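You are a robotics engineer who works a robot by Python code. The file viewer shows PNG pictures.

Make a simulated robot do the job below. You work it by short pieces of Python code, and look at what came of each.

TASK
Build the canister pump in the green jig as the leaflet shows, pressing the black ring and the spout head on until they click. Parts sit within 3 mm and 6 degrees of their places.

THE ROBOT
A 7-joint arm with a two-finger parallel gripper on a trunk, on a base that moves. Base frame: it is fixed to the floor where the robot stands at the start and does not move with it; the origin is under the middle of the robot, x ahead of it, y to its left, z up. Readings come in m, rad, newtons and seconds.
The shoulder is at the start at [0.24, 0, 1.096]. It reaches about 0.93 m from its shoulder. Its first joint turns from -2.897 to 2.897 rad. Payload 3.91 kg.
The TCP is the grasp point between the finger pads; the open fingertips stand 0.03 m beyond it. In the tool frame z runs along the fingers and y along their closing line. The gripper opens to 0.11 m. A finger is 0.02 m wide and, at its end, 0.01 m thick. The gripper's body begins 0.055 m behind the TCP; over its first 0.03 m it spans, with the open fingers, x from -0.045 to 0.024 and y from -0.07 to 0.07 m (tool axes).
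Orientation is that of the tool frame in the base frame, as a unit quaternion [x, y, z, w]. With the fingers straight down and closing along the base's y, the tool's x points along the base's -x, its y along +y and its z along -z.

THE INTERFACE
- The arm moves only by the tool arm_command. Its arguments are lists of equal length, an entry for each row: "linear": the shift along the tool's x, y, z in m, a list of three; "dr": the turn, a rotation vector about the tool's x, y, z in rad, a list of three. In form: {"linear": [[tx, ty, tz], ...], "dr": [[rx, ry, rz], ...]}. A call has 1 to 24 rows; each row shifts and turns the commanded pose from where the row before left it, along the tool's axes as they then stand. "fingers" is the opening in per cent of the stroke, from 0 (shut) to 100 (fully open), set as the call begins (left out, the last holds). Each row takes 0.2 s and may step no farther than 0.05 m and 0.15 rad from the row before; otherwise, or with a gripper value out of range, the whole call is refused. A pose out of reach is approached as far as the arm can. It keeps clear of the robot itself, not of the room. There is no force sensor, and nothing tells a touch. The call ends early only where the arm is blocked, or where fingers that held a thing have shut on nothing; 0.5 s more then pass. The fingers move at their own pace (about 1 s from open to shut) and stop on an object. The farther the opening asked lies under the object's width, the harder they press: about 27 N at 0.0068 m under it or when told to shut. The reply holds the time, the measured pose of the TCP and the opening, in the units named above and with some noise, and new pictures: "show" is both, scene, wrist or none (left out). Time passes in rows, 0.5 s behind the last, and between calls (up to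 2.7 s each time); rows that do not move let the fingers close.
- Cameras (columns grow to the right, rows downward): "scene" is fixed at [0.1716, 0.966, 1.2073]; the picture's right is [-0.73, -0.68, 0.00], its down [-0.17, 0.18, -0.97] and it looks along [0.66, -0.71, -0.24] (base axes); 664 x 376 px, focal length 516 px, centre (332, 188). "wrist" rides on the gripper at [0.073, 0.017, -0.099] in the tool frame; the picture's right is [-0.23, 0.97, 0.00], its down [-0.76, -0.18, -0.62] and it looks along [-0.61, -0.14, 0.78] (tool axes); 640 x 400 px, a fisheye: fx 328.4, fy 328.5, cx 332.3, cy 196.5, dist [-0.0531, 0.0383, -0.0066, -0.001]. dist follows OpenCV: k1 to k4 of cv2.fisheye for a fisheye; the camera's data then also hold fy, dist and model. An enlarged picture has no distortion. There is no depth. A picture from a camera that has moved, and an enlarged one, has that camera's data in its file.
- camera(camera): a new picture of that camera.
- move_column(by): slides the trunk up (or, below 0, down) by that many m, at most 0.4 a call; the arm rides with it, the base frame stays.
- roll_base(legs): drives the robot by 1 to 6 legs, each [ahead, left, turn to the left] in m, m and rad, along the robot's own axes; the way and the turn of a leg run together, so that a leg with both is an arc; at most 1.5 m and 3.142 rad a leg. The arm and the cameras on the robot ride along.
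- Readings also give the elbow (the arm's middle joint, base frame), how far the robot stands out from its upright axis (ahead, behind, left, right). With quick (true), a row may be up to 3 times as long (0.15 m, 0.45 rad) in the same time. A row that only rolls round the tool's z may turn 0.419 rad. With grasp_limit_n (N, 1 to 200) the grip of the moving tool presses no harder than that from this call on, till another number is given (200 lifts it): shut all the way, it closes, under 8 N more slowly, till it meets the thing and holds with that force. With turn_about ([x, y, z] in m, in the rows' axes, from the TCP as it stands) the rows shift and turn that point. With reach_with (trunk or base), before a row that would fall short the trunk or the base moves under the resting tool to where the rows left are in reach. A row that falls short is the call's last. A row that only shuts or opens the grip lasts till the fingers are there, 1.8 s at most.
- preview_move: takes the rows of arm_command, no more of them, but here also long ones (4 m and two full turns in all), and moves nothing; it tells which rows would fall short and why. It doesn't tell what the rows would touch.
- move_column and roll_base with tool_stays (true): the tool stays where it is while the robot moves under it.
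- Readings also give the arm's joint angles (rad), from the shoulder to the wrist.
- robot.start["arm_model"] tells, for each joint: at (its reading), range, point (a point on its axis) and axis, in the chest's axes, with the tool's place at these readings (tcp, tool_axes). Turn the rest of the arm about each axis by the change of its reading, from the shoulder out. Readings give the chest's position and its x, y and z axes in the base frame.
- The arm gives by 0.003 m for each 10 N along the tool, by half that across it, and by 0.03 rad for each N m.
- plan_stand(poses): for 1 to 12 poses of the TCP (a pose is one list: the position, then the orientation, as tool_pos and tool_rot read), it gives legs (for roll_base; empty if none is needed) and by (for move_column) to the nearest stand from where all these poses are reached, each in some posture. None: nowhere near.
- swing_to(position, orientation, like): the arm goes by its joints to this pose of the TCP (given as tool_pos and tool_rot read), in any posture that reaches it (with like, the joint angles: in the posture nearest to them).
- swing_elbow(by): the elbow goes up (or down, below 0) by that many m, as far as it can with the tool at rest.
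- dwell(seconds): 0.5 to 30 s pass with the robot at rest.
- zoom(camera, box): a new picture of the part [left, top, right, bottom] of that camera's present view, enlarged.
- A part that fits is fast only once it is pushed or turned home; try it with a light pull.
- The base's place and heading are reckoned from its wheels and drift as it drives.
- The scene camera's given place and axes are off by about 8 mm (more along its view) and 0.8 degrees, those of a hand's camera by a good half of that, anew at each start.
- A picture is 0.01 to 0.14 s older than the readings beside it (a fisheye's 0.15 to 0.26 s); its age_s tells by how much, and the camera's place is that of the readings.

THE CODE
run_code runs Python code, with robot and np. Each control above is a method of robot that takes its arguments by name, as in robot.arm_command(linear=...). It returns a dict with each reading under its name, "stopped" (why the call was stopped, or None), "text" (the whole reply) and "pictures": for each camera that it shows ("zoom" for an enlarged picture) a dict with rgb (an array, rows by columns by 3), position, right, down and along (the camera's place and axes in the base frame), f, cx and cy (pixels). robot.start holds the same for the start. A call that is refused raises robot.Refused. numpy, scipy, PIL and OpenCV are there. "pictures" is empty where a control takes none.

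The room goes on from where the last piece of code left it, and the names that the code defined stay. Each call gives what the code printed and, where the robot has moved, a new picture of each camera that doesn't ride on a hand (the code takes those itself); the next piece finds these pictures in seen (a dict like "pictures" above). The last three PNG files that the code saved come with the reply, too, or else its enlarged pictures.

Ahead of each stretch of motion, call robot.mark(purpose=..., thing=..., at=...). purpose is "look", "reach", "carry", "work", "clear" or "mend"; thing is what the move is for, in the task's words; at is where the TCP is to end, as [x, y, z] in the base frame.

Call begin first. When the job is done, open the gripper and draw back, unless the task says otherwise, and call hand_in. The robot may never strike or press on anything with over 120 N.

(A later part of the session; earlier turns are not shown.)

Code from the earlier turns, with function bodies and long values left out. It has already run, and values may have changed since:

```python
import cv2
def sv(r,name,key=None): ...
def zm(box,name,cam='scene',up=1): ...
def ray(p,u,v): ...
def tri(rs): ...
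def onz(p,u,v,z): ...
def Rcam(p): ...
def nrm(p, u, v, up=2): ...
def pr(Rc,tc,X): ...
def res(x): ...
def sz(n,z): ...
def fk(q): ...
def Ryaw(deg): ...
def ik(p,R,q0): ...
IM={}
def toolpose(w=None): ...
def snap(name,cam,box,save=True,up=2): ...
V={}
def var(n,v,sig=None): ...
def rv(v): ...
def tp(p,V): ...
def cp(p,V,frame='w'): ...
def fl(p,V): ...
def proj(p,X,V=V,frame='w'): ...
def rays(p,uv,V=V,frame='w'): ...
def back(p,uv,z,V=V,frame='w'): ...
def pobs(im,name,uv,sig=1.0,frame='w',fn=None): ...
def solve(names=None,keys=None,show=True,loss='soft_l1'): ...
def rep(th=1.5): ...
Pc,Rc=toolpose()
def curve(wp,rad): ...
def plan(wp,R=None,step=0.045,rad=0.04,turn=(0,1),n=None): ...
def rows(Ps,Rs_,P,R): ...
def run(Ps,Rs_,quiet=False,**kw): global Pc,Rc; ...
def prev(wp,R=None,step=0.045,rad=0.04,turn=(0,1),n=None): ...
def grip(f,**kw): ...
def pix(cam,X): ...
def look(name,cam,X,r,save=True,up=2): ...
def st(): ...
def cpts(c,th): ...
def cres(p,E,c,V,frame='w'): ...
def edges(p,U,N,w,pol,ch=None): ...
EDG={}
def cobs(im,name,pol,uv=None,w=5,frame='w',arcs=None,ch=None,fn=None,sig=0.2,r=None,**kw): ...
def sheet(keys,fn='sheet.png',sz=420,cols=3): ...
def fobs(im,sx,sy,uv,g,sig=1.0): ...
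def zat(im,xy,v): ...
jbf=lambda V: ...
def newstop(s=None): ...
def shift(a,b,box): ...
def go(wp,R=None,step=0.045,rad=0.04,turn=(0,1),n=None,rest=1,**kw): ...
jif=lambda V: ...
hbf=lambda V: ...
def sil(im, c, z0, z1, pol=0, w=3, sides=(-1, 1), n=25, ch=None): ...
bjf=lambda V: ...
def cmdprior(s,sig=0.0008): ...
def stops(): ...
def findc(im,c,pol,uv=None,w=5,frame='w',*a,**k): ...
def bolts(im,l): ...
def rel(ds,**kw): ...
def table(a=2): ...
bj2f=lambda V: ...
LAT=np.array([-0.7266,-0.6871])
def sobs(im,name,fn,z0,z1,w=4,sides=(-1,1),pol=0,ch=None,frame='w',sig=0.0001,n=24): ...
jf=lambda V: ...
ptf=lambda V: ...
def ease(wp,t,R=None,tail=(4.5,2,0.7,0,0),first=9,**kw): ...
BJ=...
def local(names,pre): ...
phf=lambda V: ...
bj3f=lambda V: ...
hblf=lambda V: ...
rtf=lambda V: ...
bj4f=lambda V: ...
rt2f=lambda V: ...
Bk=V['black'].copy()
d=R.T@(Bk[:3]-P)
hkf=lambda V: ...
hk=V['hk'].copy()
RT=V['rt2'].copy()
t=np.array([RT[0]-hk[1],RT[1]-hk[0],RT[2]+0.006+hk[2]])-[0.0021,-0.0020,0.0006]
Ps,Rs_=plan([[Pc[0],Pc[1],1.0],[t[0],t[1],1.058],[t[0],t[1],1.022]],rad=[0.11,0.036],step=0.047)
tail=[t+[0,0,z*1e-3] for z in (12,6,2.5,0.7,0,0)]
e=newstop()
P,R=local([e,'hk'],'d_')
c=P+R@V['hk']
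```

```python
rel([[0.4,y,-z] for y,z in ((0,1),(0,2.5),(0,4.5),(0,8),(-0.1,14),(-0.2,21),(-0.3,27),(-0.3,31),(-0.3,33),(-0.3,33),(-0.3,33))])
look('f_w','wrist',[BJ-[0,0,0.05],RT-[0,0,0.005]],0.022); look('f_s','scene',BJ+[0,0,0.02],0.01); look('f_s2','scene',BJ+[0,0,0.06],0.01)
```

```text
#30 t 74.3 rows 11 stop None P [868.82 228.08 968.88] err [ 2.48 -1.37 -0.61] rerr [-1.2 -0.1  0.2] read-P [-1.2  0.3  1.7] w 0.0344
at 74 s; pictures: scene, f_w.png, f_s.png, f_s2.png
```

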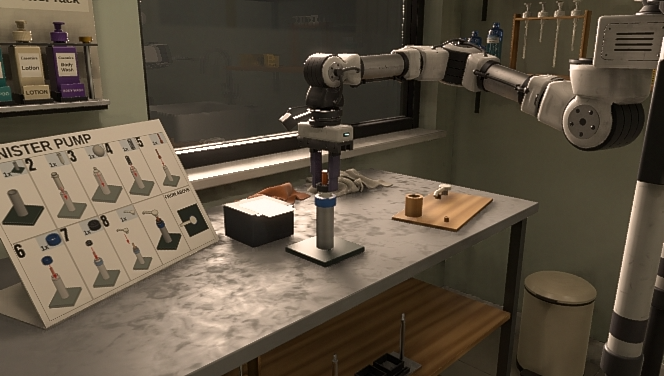

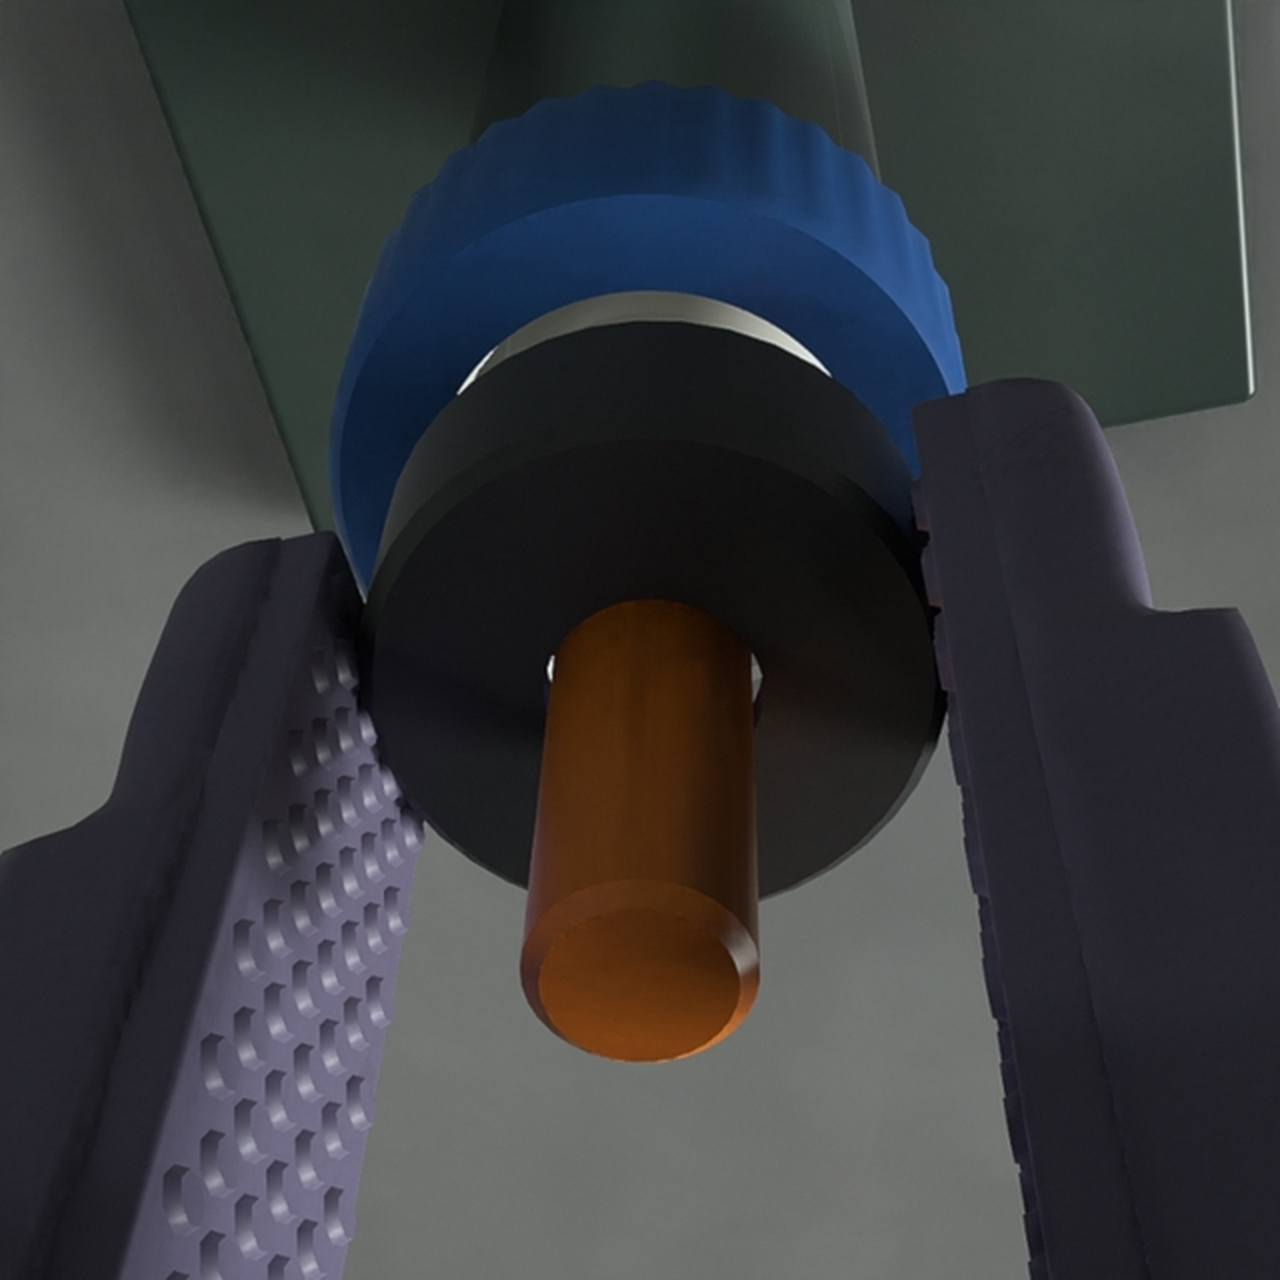

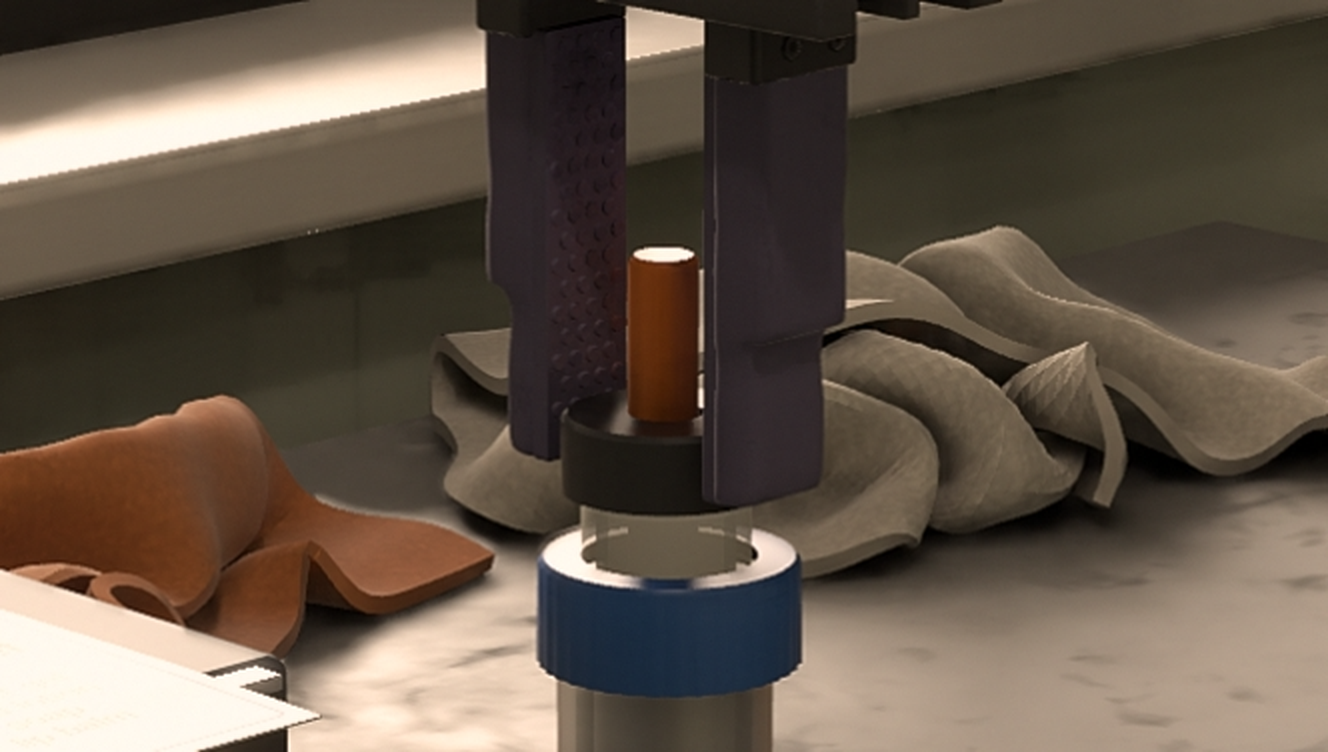

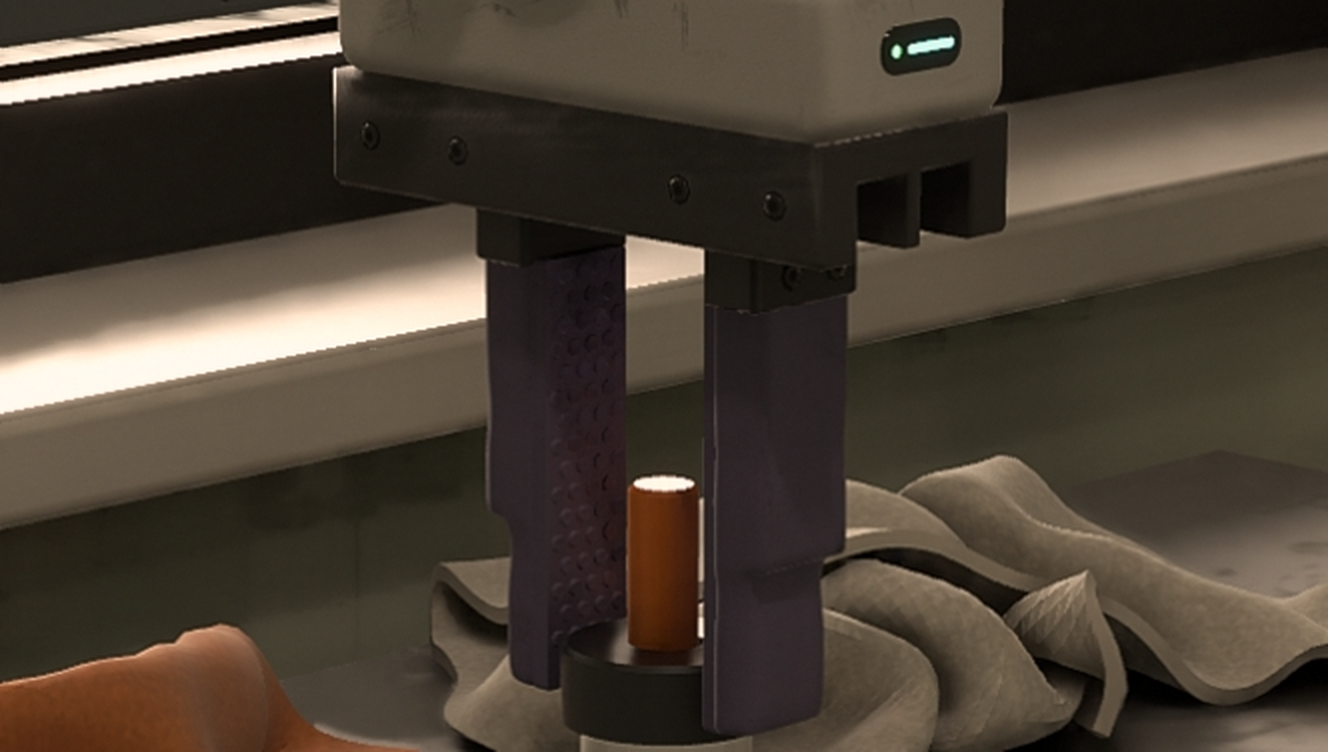

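```python
e=newstop(); bolts('f_s2',[(369,134),(457,150),(679,188)])
sobs('f_w','jigs',jf,0.845,0.88,w=10)
cobs('f_w','rt2',0,(640,984),4,fn=rt2f,sig=0.8)
cobs('f_w','hk',0,None,3,'t',fn=hkf,sig=0.6,arcs=[(-60,80)],fixr=True)
P,R=local([e],'f_'); c=P+R@V['hk']; print('ring top',c*1e3,'-neck',(c[:2]-V['bj4'])*1e3,'-jig',(c[:2]-V['jig'][:2])*1e3); Pf=P.copy(); Pcf=Pc.copy()
```

```text
f_w jigs  side-1 n19 off -0.94 side1 n10 off -0.23
rt2 f_w n 78 / 90 rms 0.19 [869.11 229.04 977.54   4.94]
hk f_w n 33 / 35 rms 0.27 [-0.25  0.07 19.65  6.5 ]
cost 5.6
  e30 [-0.75 -0.7   1.05 -0.92  0.97  0.11] +- [0.07 0.1  0.11 1.15 0.77 1.44]
tool [868.0694 227.3791 969.9309] fit-cmd [ 1.7296 -2.0678  0.4373] rot [-2.0777  0.9023  0.326 ]
ring top [868.1142 226.9653 950.285 ] -neck [ 0.2252 -0.0017] -jig [ 0.2642 -0.3199]
at 74 s; pictures: none, as the robot has not moved
```

```python
def track(name,ref='f_s2',dz=0.06,save=True):
    p=look(name,'scene',BJ+[0,0,dz],0.01,save=save); q=IM[ref]
    u=proj(q,V['t3'],V,'t'); x0,y0=int(u[0])-20,int(u[1])-42; T=q['rgb'][max(y0,0):int(u[1])+10,x0:x0+175]
    m=cv2.matchTemplate(np.ascontiguousarray(p['rgb']),np.ascontiguousarray(T),cv2.TM_CCOEFF_NORMED); j,i=np.unravel_index(m.argmax(),m.shape)
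    sub=lambda a,b,c:0.5*(a-c)/(a-2*b+c)
    du=i+sub(*m[j,i-1:i+2])-x0; dv=j+sub(*m[j-1:j+2,i])-max(y0,0)
    P,R=tp(q,V); X=P+R@V['t3']; ju=(proj(q,X+np.r_[LAT,0]*1e-3)-u)[0]; jv=(proj(q,X+[0,0,1e-3])-u)[1]
    z=P[2]*1e3+dv/jv; print('match %.3f lat %.2f TCP z %.2f cmd z %.2f  over %.2f'%(m.max(),du/ju,z,Pc[2]*1e3,z-Pc[2]*1e3)); return z/1e3
robot.mark(purpose='work',thing='black ring',at=[0.868,0.2273,0.958])
rel([[-0.2,0.1,-z] for z in (2,4.5,7,9.5,12,14.5,17,18.6,18.6,18.6)])
track('g_s2')
look('g_w','wrist',[BJ-[0,0,0.05],RT-[0,0,0.005]],0.022); look('g_s','scene',BJ+[0,0,0.02],0.01);
```

```text
#31 t 76.4 rows 10 stop None P [867.41 226.34 958.44] err [ 1.27 -3.21  7.54] rerr [ 0.4 -2.   0.2] read-P [-1.8  1.   1.3] w 0.0344
match 0.980 lat 0.97 TCP z 958.70 cmd z 950.89  over 7.81
at 76 s; pictures: scene, g_s2.png, g_w.png, g_s.png
```

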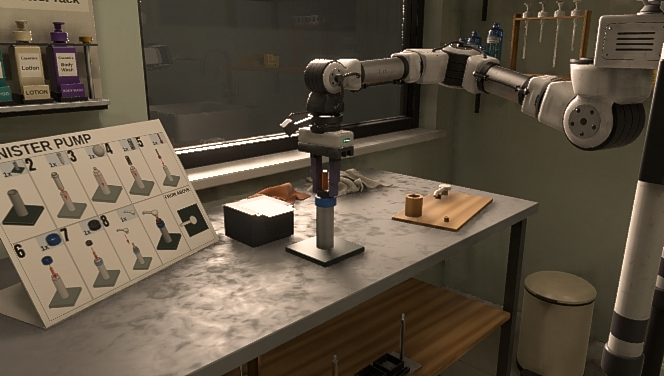

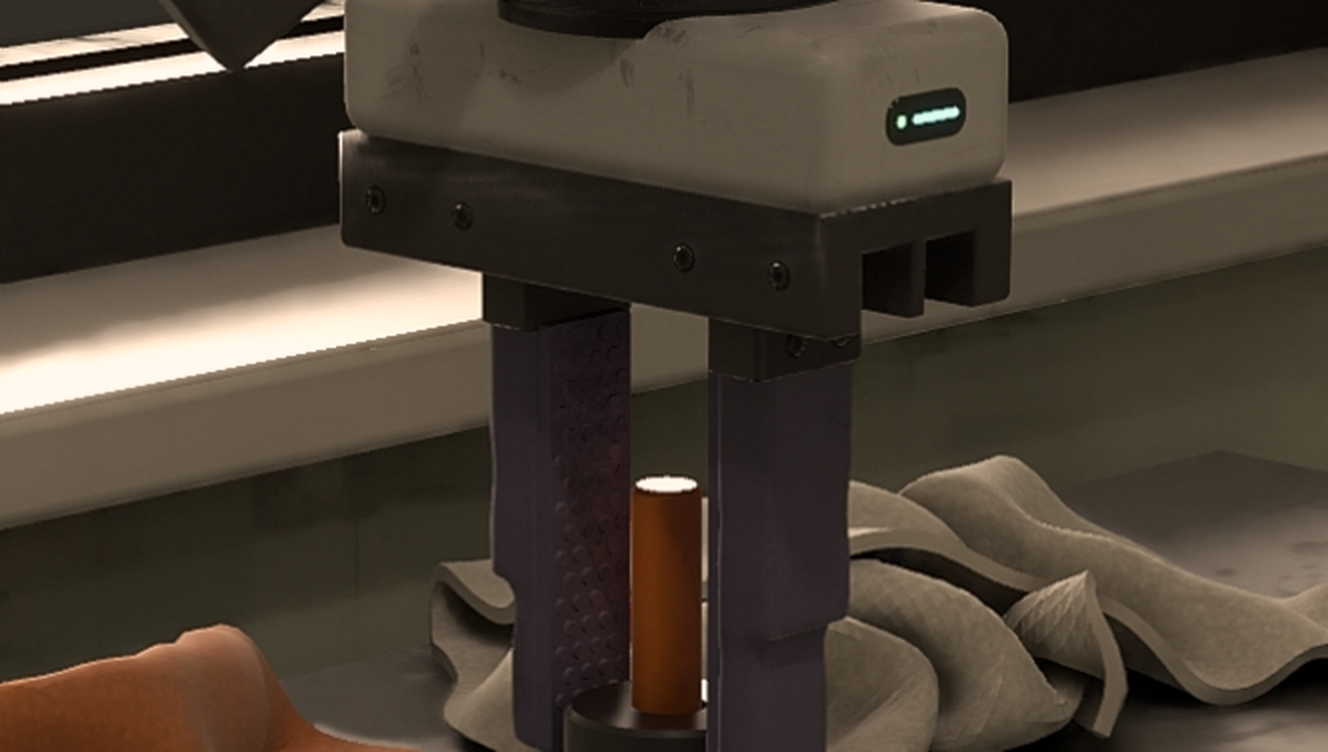

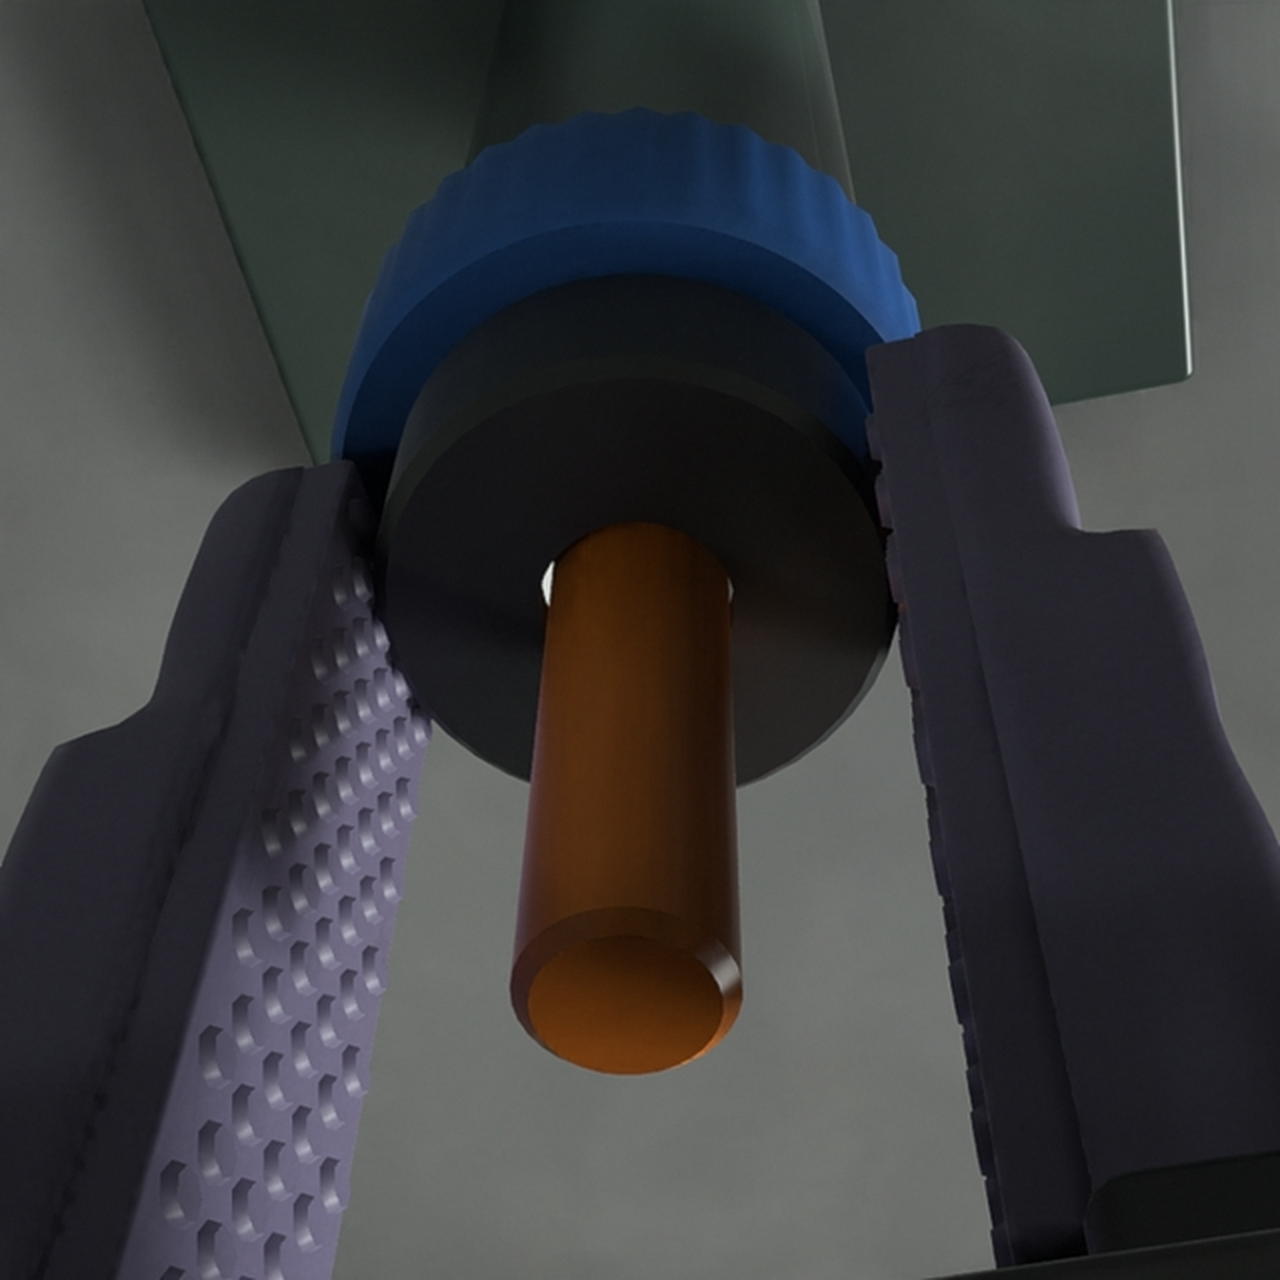

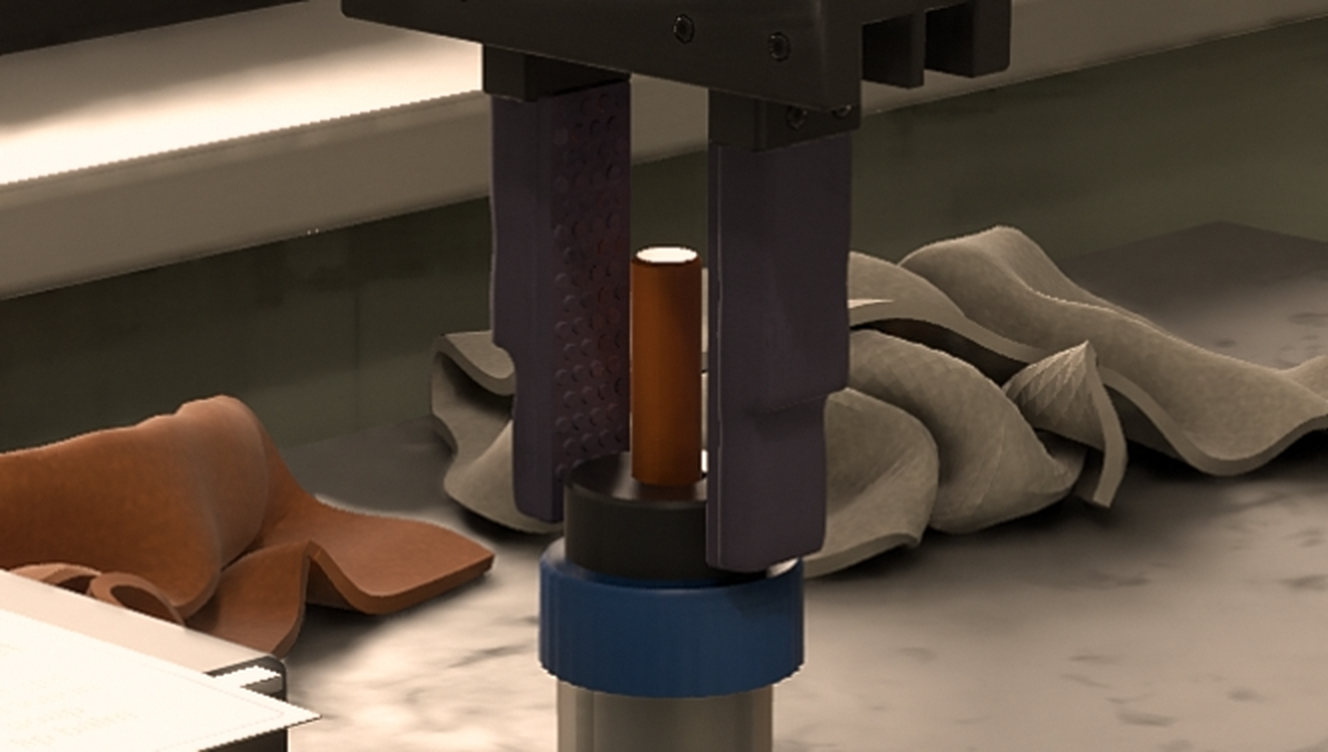

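```python
rel([[0.2,0.3,-z] for z in (2,3.8,3.8,3.8)])
track('h_s2',save=False)
look('h_w','wrist',[BJ-[0,0,0.05],RT-[0,0,0.005]],0.022,save=False); look('h_s','scene',BJ+[0,0,0.02],0.01)
for im in ('f_w','g_w','h_w'): findc(im,[-0.00037,0.00006,0.03295,0.0177],0,None,6,'t',arcs=[(-45,55)],fixr=True)
```

```text
#32 t 77.3 rows 4 stop None P [868.33 227.72 957.69] err [ 1.99 -2.13 10.6 ] rerr [-0.4 -2.4  2.6] read-P [-2.1  1.1  0.3] w 0.0346
match 0.986 lat 0.61 TCP z 957.31 cmd z 947.09  over 10.22
f_w n 24 / 25 rms 0.16 [-0.16  0.06 32.95 17.7 ]
g_w n 25 / 25 rms 0.22 [-0.17  0.12 32.95 17.7 ]
h_w n 25 / 25 rms 0.21 [-0.76 -0.09 32.95 17.7 ]
at 77 s; pictures: scene, h_s.png
```

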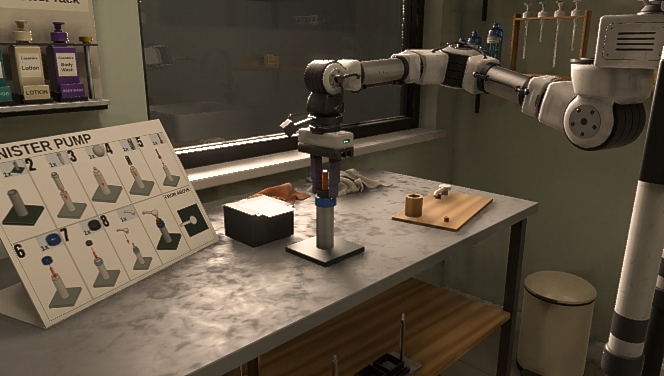

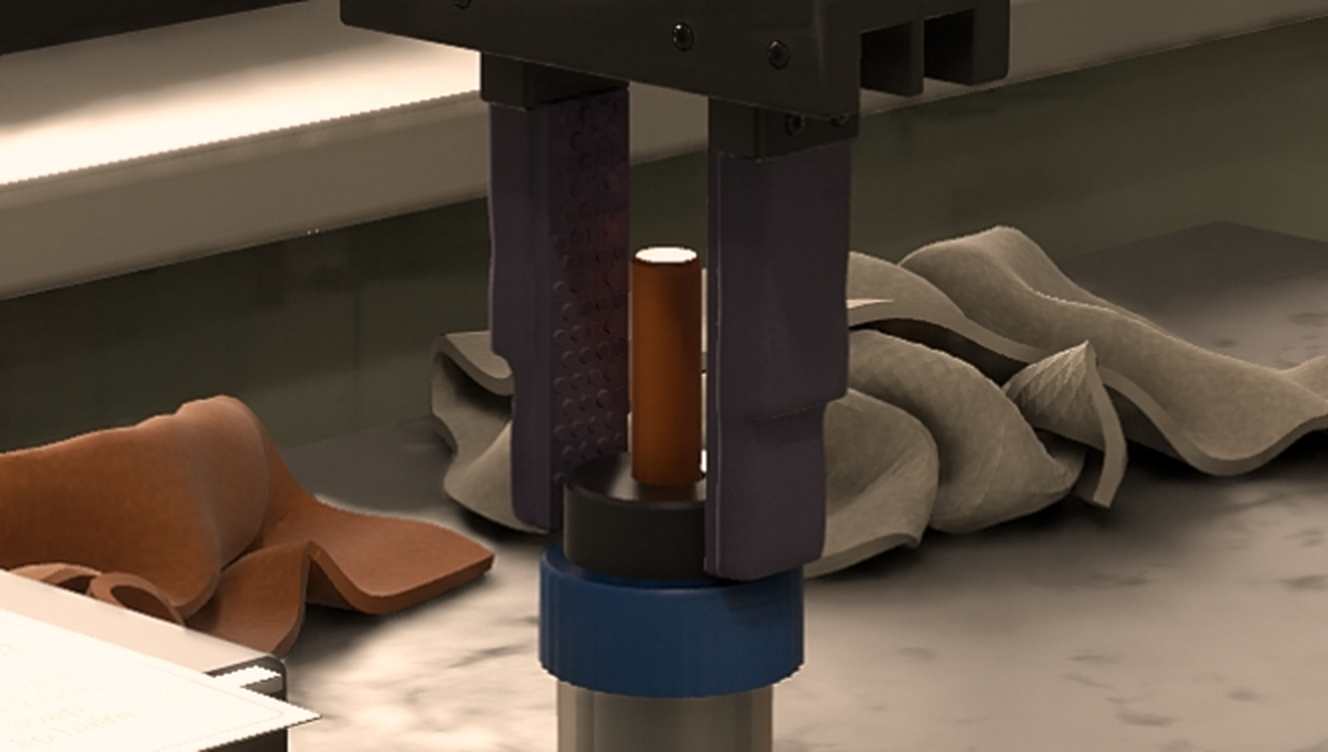

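```python
robot.mark(purpose='work',thing='black ring',at=[0.868,0.2273,0.9605])
rel([[0,0,z] for z in (4,8.5,11.5,13.3,13.3,13.3)])
track('i_s2',save=False)
look('i_s','scene',BJ+[0,0,0.02],0.01)
def parts(a,b='b_j'):
    print('collar',shift(IM[b]['rgb'],IM[a]['rgb'],(262,318,410,360))[1]/2.8,'rod top',shift(IM['h_s']['rgb'],IM[a]['rgb'],(317,105,350,150))[1]/2.8)
try: parts('h_s'); parts('i_s')
except Exception as ex: print(ex)
```

```text
#33 t 78.6 rows 6 stop None P [868.22 228.44 960.97] err [ 1.88 -1.41  0.58] rerr [-2.5 -0.6  0.8] read-P [-0.   1.1 -0.7] w 0.0344
match 0.980 lat -0.93 TCP z 960.60 cmd z 960.39  over 0.21
collar [0.2411 0.0651] rod top [-0. -0.]
OpenCV(4.12.0) /io/opencv/modules/video/src/ecc.cpp:589: error: (-7:Iterations do not converge) The algorithm stopped before its convergence. The correlation is going to be minimized. Images may be uncorrelated or non-overlapped in function 'findTransformECC'
at 79 s; pictures: scene, i_s.png
```

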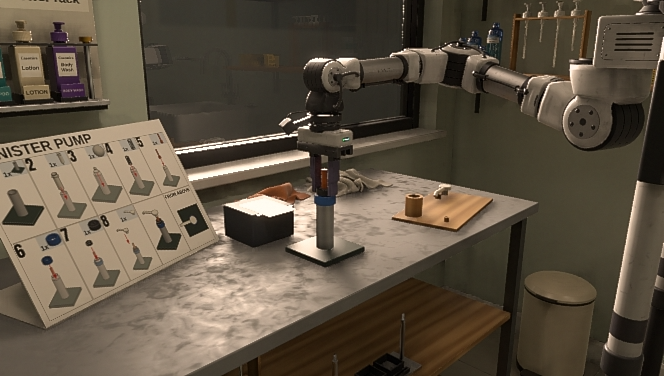

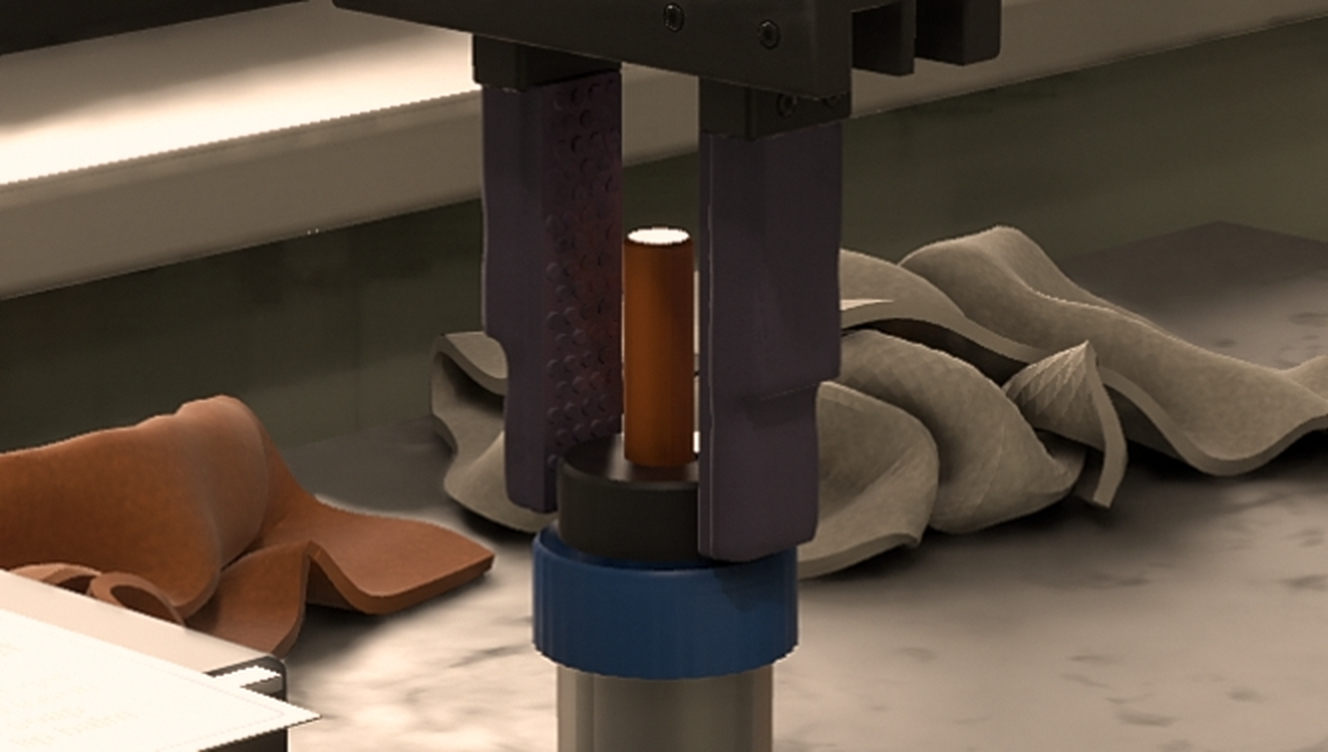

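```python
rel([[-0.3,-0.4,-z] for z in (2.2,3.7)])
robot.mark(purpose='clear',thing='black ring',at=[0.868,0.2273,1.02])
grip(52)
look('j_w','wrist',[BJ-[0,0,0.05],RT-[0,0,0.005]],0.022); look('j_s','scene',BJ+[0,0,0.02],0.01); track('j_s2')
look('j_base','wrist',[[0.81,0.168,0.814],[0.93,0.168,0.814],[0.87,0.26,0.814]],0.01,save=False);
```

```text
#34 t 79.5 rows 2 stop None P [867.76 228.48 958.74] err [ 1.72 -0.97  2.05] rerr [-3.   1.6  1.6] read-P [-0.2  0.6 -0.5] w 0.0344
#35 t 80.2 rows 1 stop None P [867.76 228.48 958.85] err [ 1.72 -0.97  2.15] rerr [-3.   1.7  1.7] read-P [-0.2  0.6 -0.6] w 0.0574
match 0.985 lat 0.06 TCP z 957.54 cmd z 956.69  over 0.85
at 80 s; pictures: scene, j_w.png, j_s.png, j_s2.png
```

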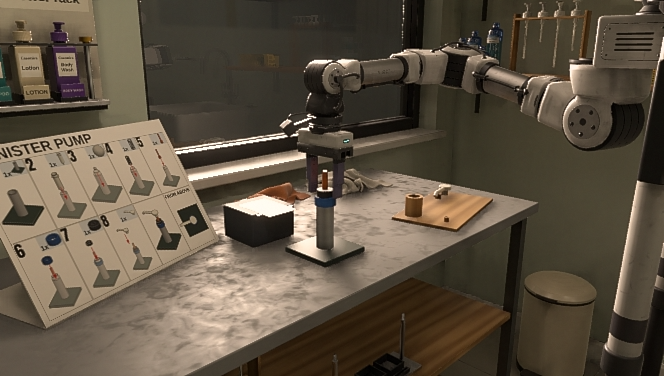

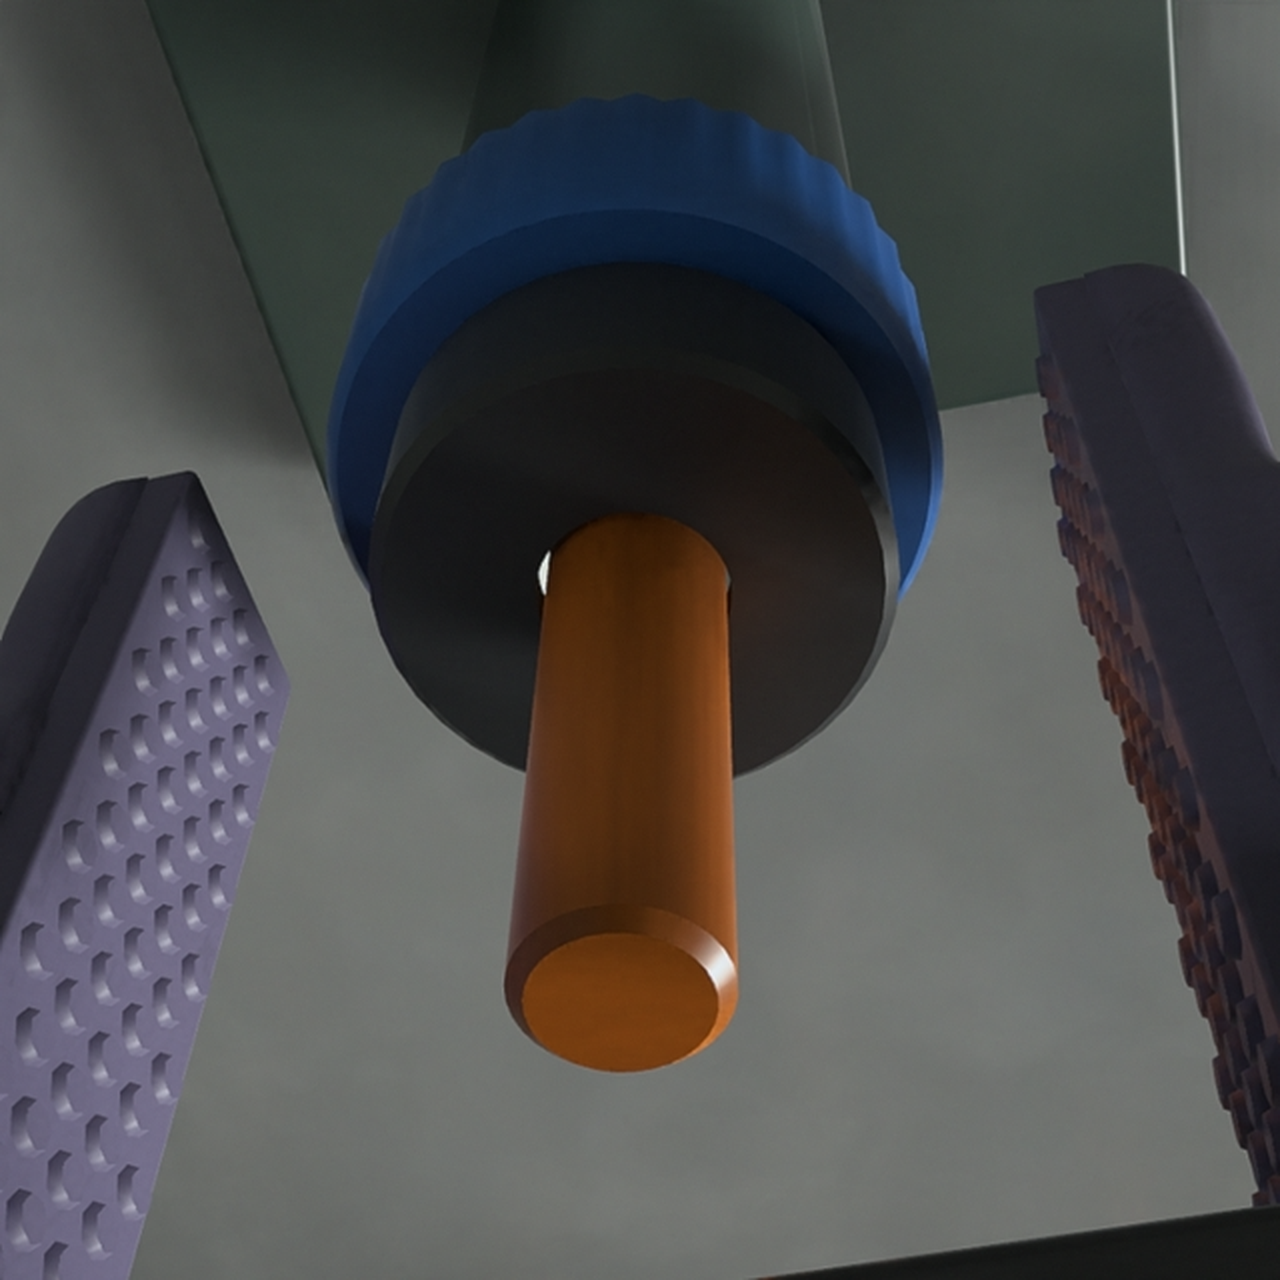

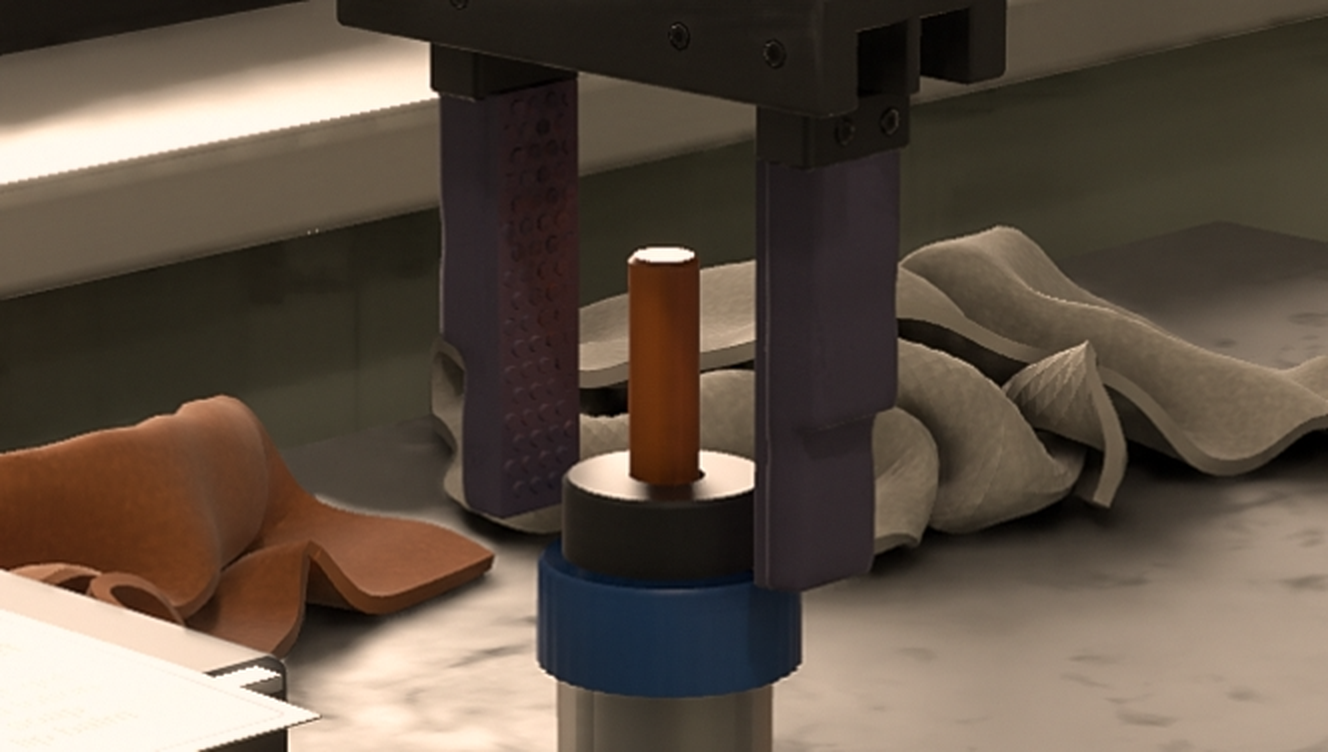

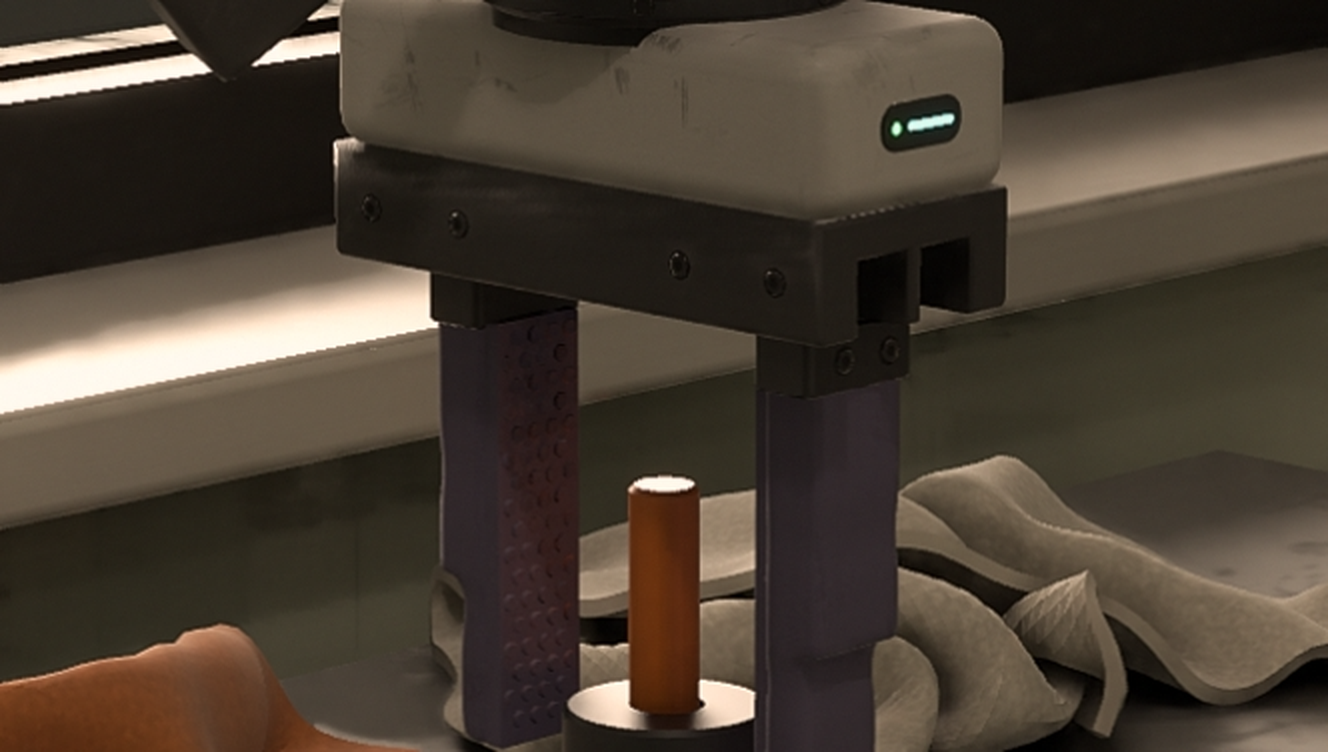

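```python
e=newstop(); bolts('j_s2',[(371,208),(458,224),(679,264)])
sobs('j_w','jigs',jf,0.845,0.88,w=10)
var('rt3',V['rt2'].copy(),[1,1,0.0002]); rt3f=lambda V:np.r_[V['rt3'],V['pr'][0]]
cobs('j_w','rt3',0,(621,1002),4,fn=rt3f,sig=0.4); sobs('j_s','rod',lambda V:np.r_[V['rt3'][:2],V['pr'][1]],0.962,0.975)
P,R=local([e,'rt3'],'j_')
def ang(im,a,b,z):
    X=back(IM[im],np.array([a,b])/2,z); d=X[1]-X[0]; return np.degrees(np.arctan2(d[1],d[0]))
print('jig edge',ang('T_w',(322,580),(134,0),0.8135),ang('N_w',(226,580),(33,0),0.8135),ang('N_w',(250,599),(1280,395),0.8135)+90,ang('A_jig',(360,425),(1070,289),0.8135))
def plane(im,a,b):
    t,d=rays(IM[im],np.array([a,b])/2); n=np.cross(d[0],d[1]); return n/np.linalg.norm(n)
N=np.array([plane('R_head',(426,830),(411,340)),plane('R_head',(562,800),(574,260)),plane('B_head',(530,643),(800,519)),plane('B_head',(580,756),(895,616)),plane('L_head',(437,370),(420,0)),plane('L_head',(625,370),(631,0))])
d=np.linalg.svd(N)[2][-1]; d*=np.sign(d[1]); print('spout',d,np.degrees(np.arctan2(d[1],d[0])))
H=V['head'].copy(); sil('S_tray',[H[0],H[1],0.009],0.812,0.82,n=8); sil('S_tray',[H[0],H[1],0.018],0.829,0.833,n=6); print(H)
```

```text
j_w jigs  side-1 n22 off -0.32 side1 n19 off 0.11
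rt3 j_w n 85 / 90 rms 0.13 [867.78 227.05 977.54   5.1 ]
j_s rod  side-1 n16 off 0.26 side1 n24 off 0.14
cost 2.9
  e35 [-0.31 -0.68 -1.16 -0.17  0.05 -0.18] +- [0.11 0.17 0.12 1.26 1.2  1.45]
  rt3 [867.8  227.53 977.55] +- [0.14 0.16 0.14]
tool [867.4464 227.7954 957.6804] fit-cmd [ 1.4065 -1.6515  0.9868] rot [-3.128   1.7457  1.5281]
jig edge 88.30924349858816 88.40870289303852 88.80692092536951 88.50064807723231
spout [-0.177   0.9842  0.0091] 100.19656920696144
S_tray z 0.812-0.820 lat 0.29 r 9.25 -8.96(0.70,7) 9.54(0.06,8) l [-0.8684 -0.4959]
S_tray z 0.829-0.833 lat 0.07 r 18.04 -17.97(0.10,6) 18.11(0.06,6) l [-0.8684 -0.4959]
[ 0.9011 -0.3142  0.8369]
at 80 s; pictures: none, as the robot has not moved
```

```python
t=np.array([H[0],H[1],0.851])-[0.0013,-0.0025,0.001]
wp=[[Pc[0],Pc[1],1.04],[t[0],t[1],0.94],t]
prev(wp,Ryaw(-79.8),rad=[0.04,0.05],turn=(0.15,0.85))
robot.mark(purpose='reach',thing='spout head',at=t.round(4).tolist())
go(wp,Ryaw(-79.8),rad=[0.04,0.05],turn=(0.15,0.85),rest=2)
look('k_w','wrist',[H,H+[-0.008,0.045,-0.005]],0.028); look('k_s','scene',H+[0,0,0.035],0.01); look('k_j','scene',BJ+[0,0,0.02],0.01)
```

```text
19 every row is in reach
#36 t 84.5 rows 21 stop None P [ 900.38 -315.    848.61] err [ 0.59 -3.3  -1.39] rerr [-1.4  1.7  2. ] read-P [0.  1.2 1.6] w 0.0574
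at 85 s; pictures: scene, k_w.png, k_s.png, k_j.png
```

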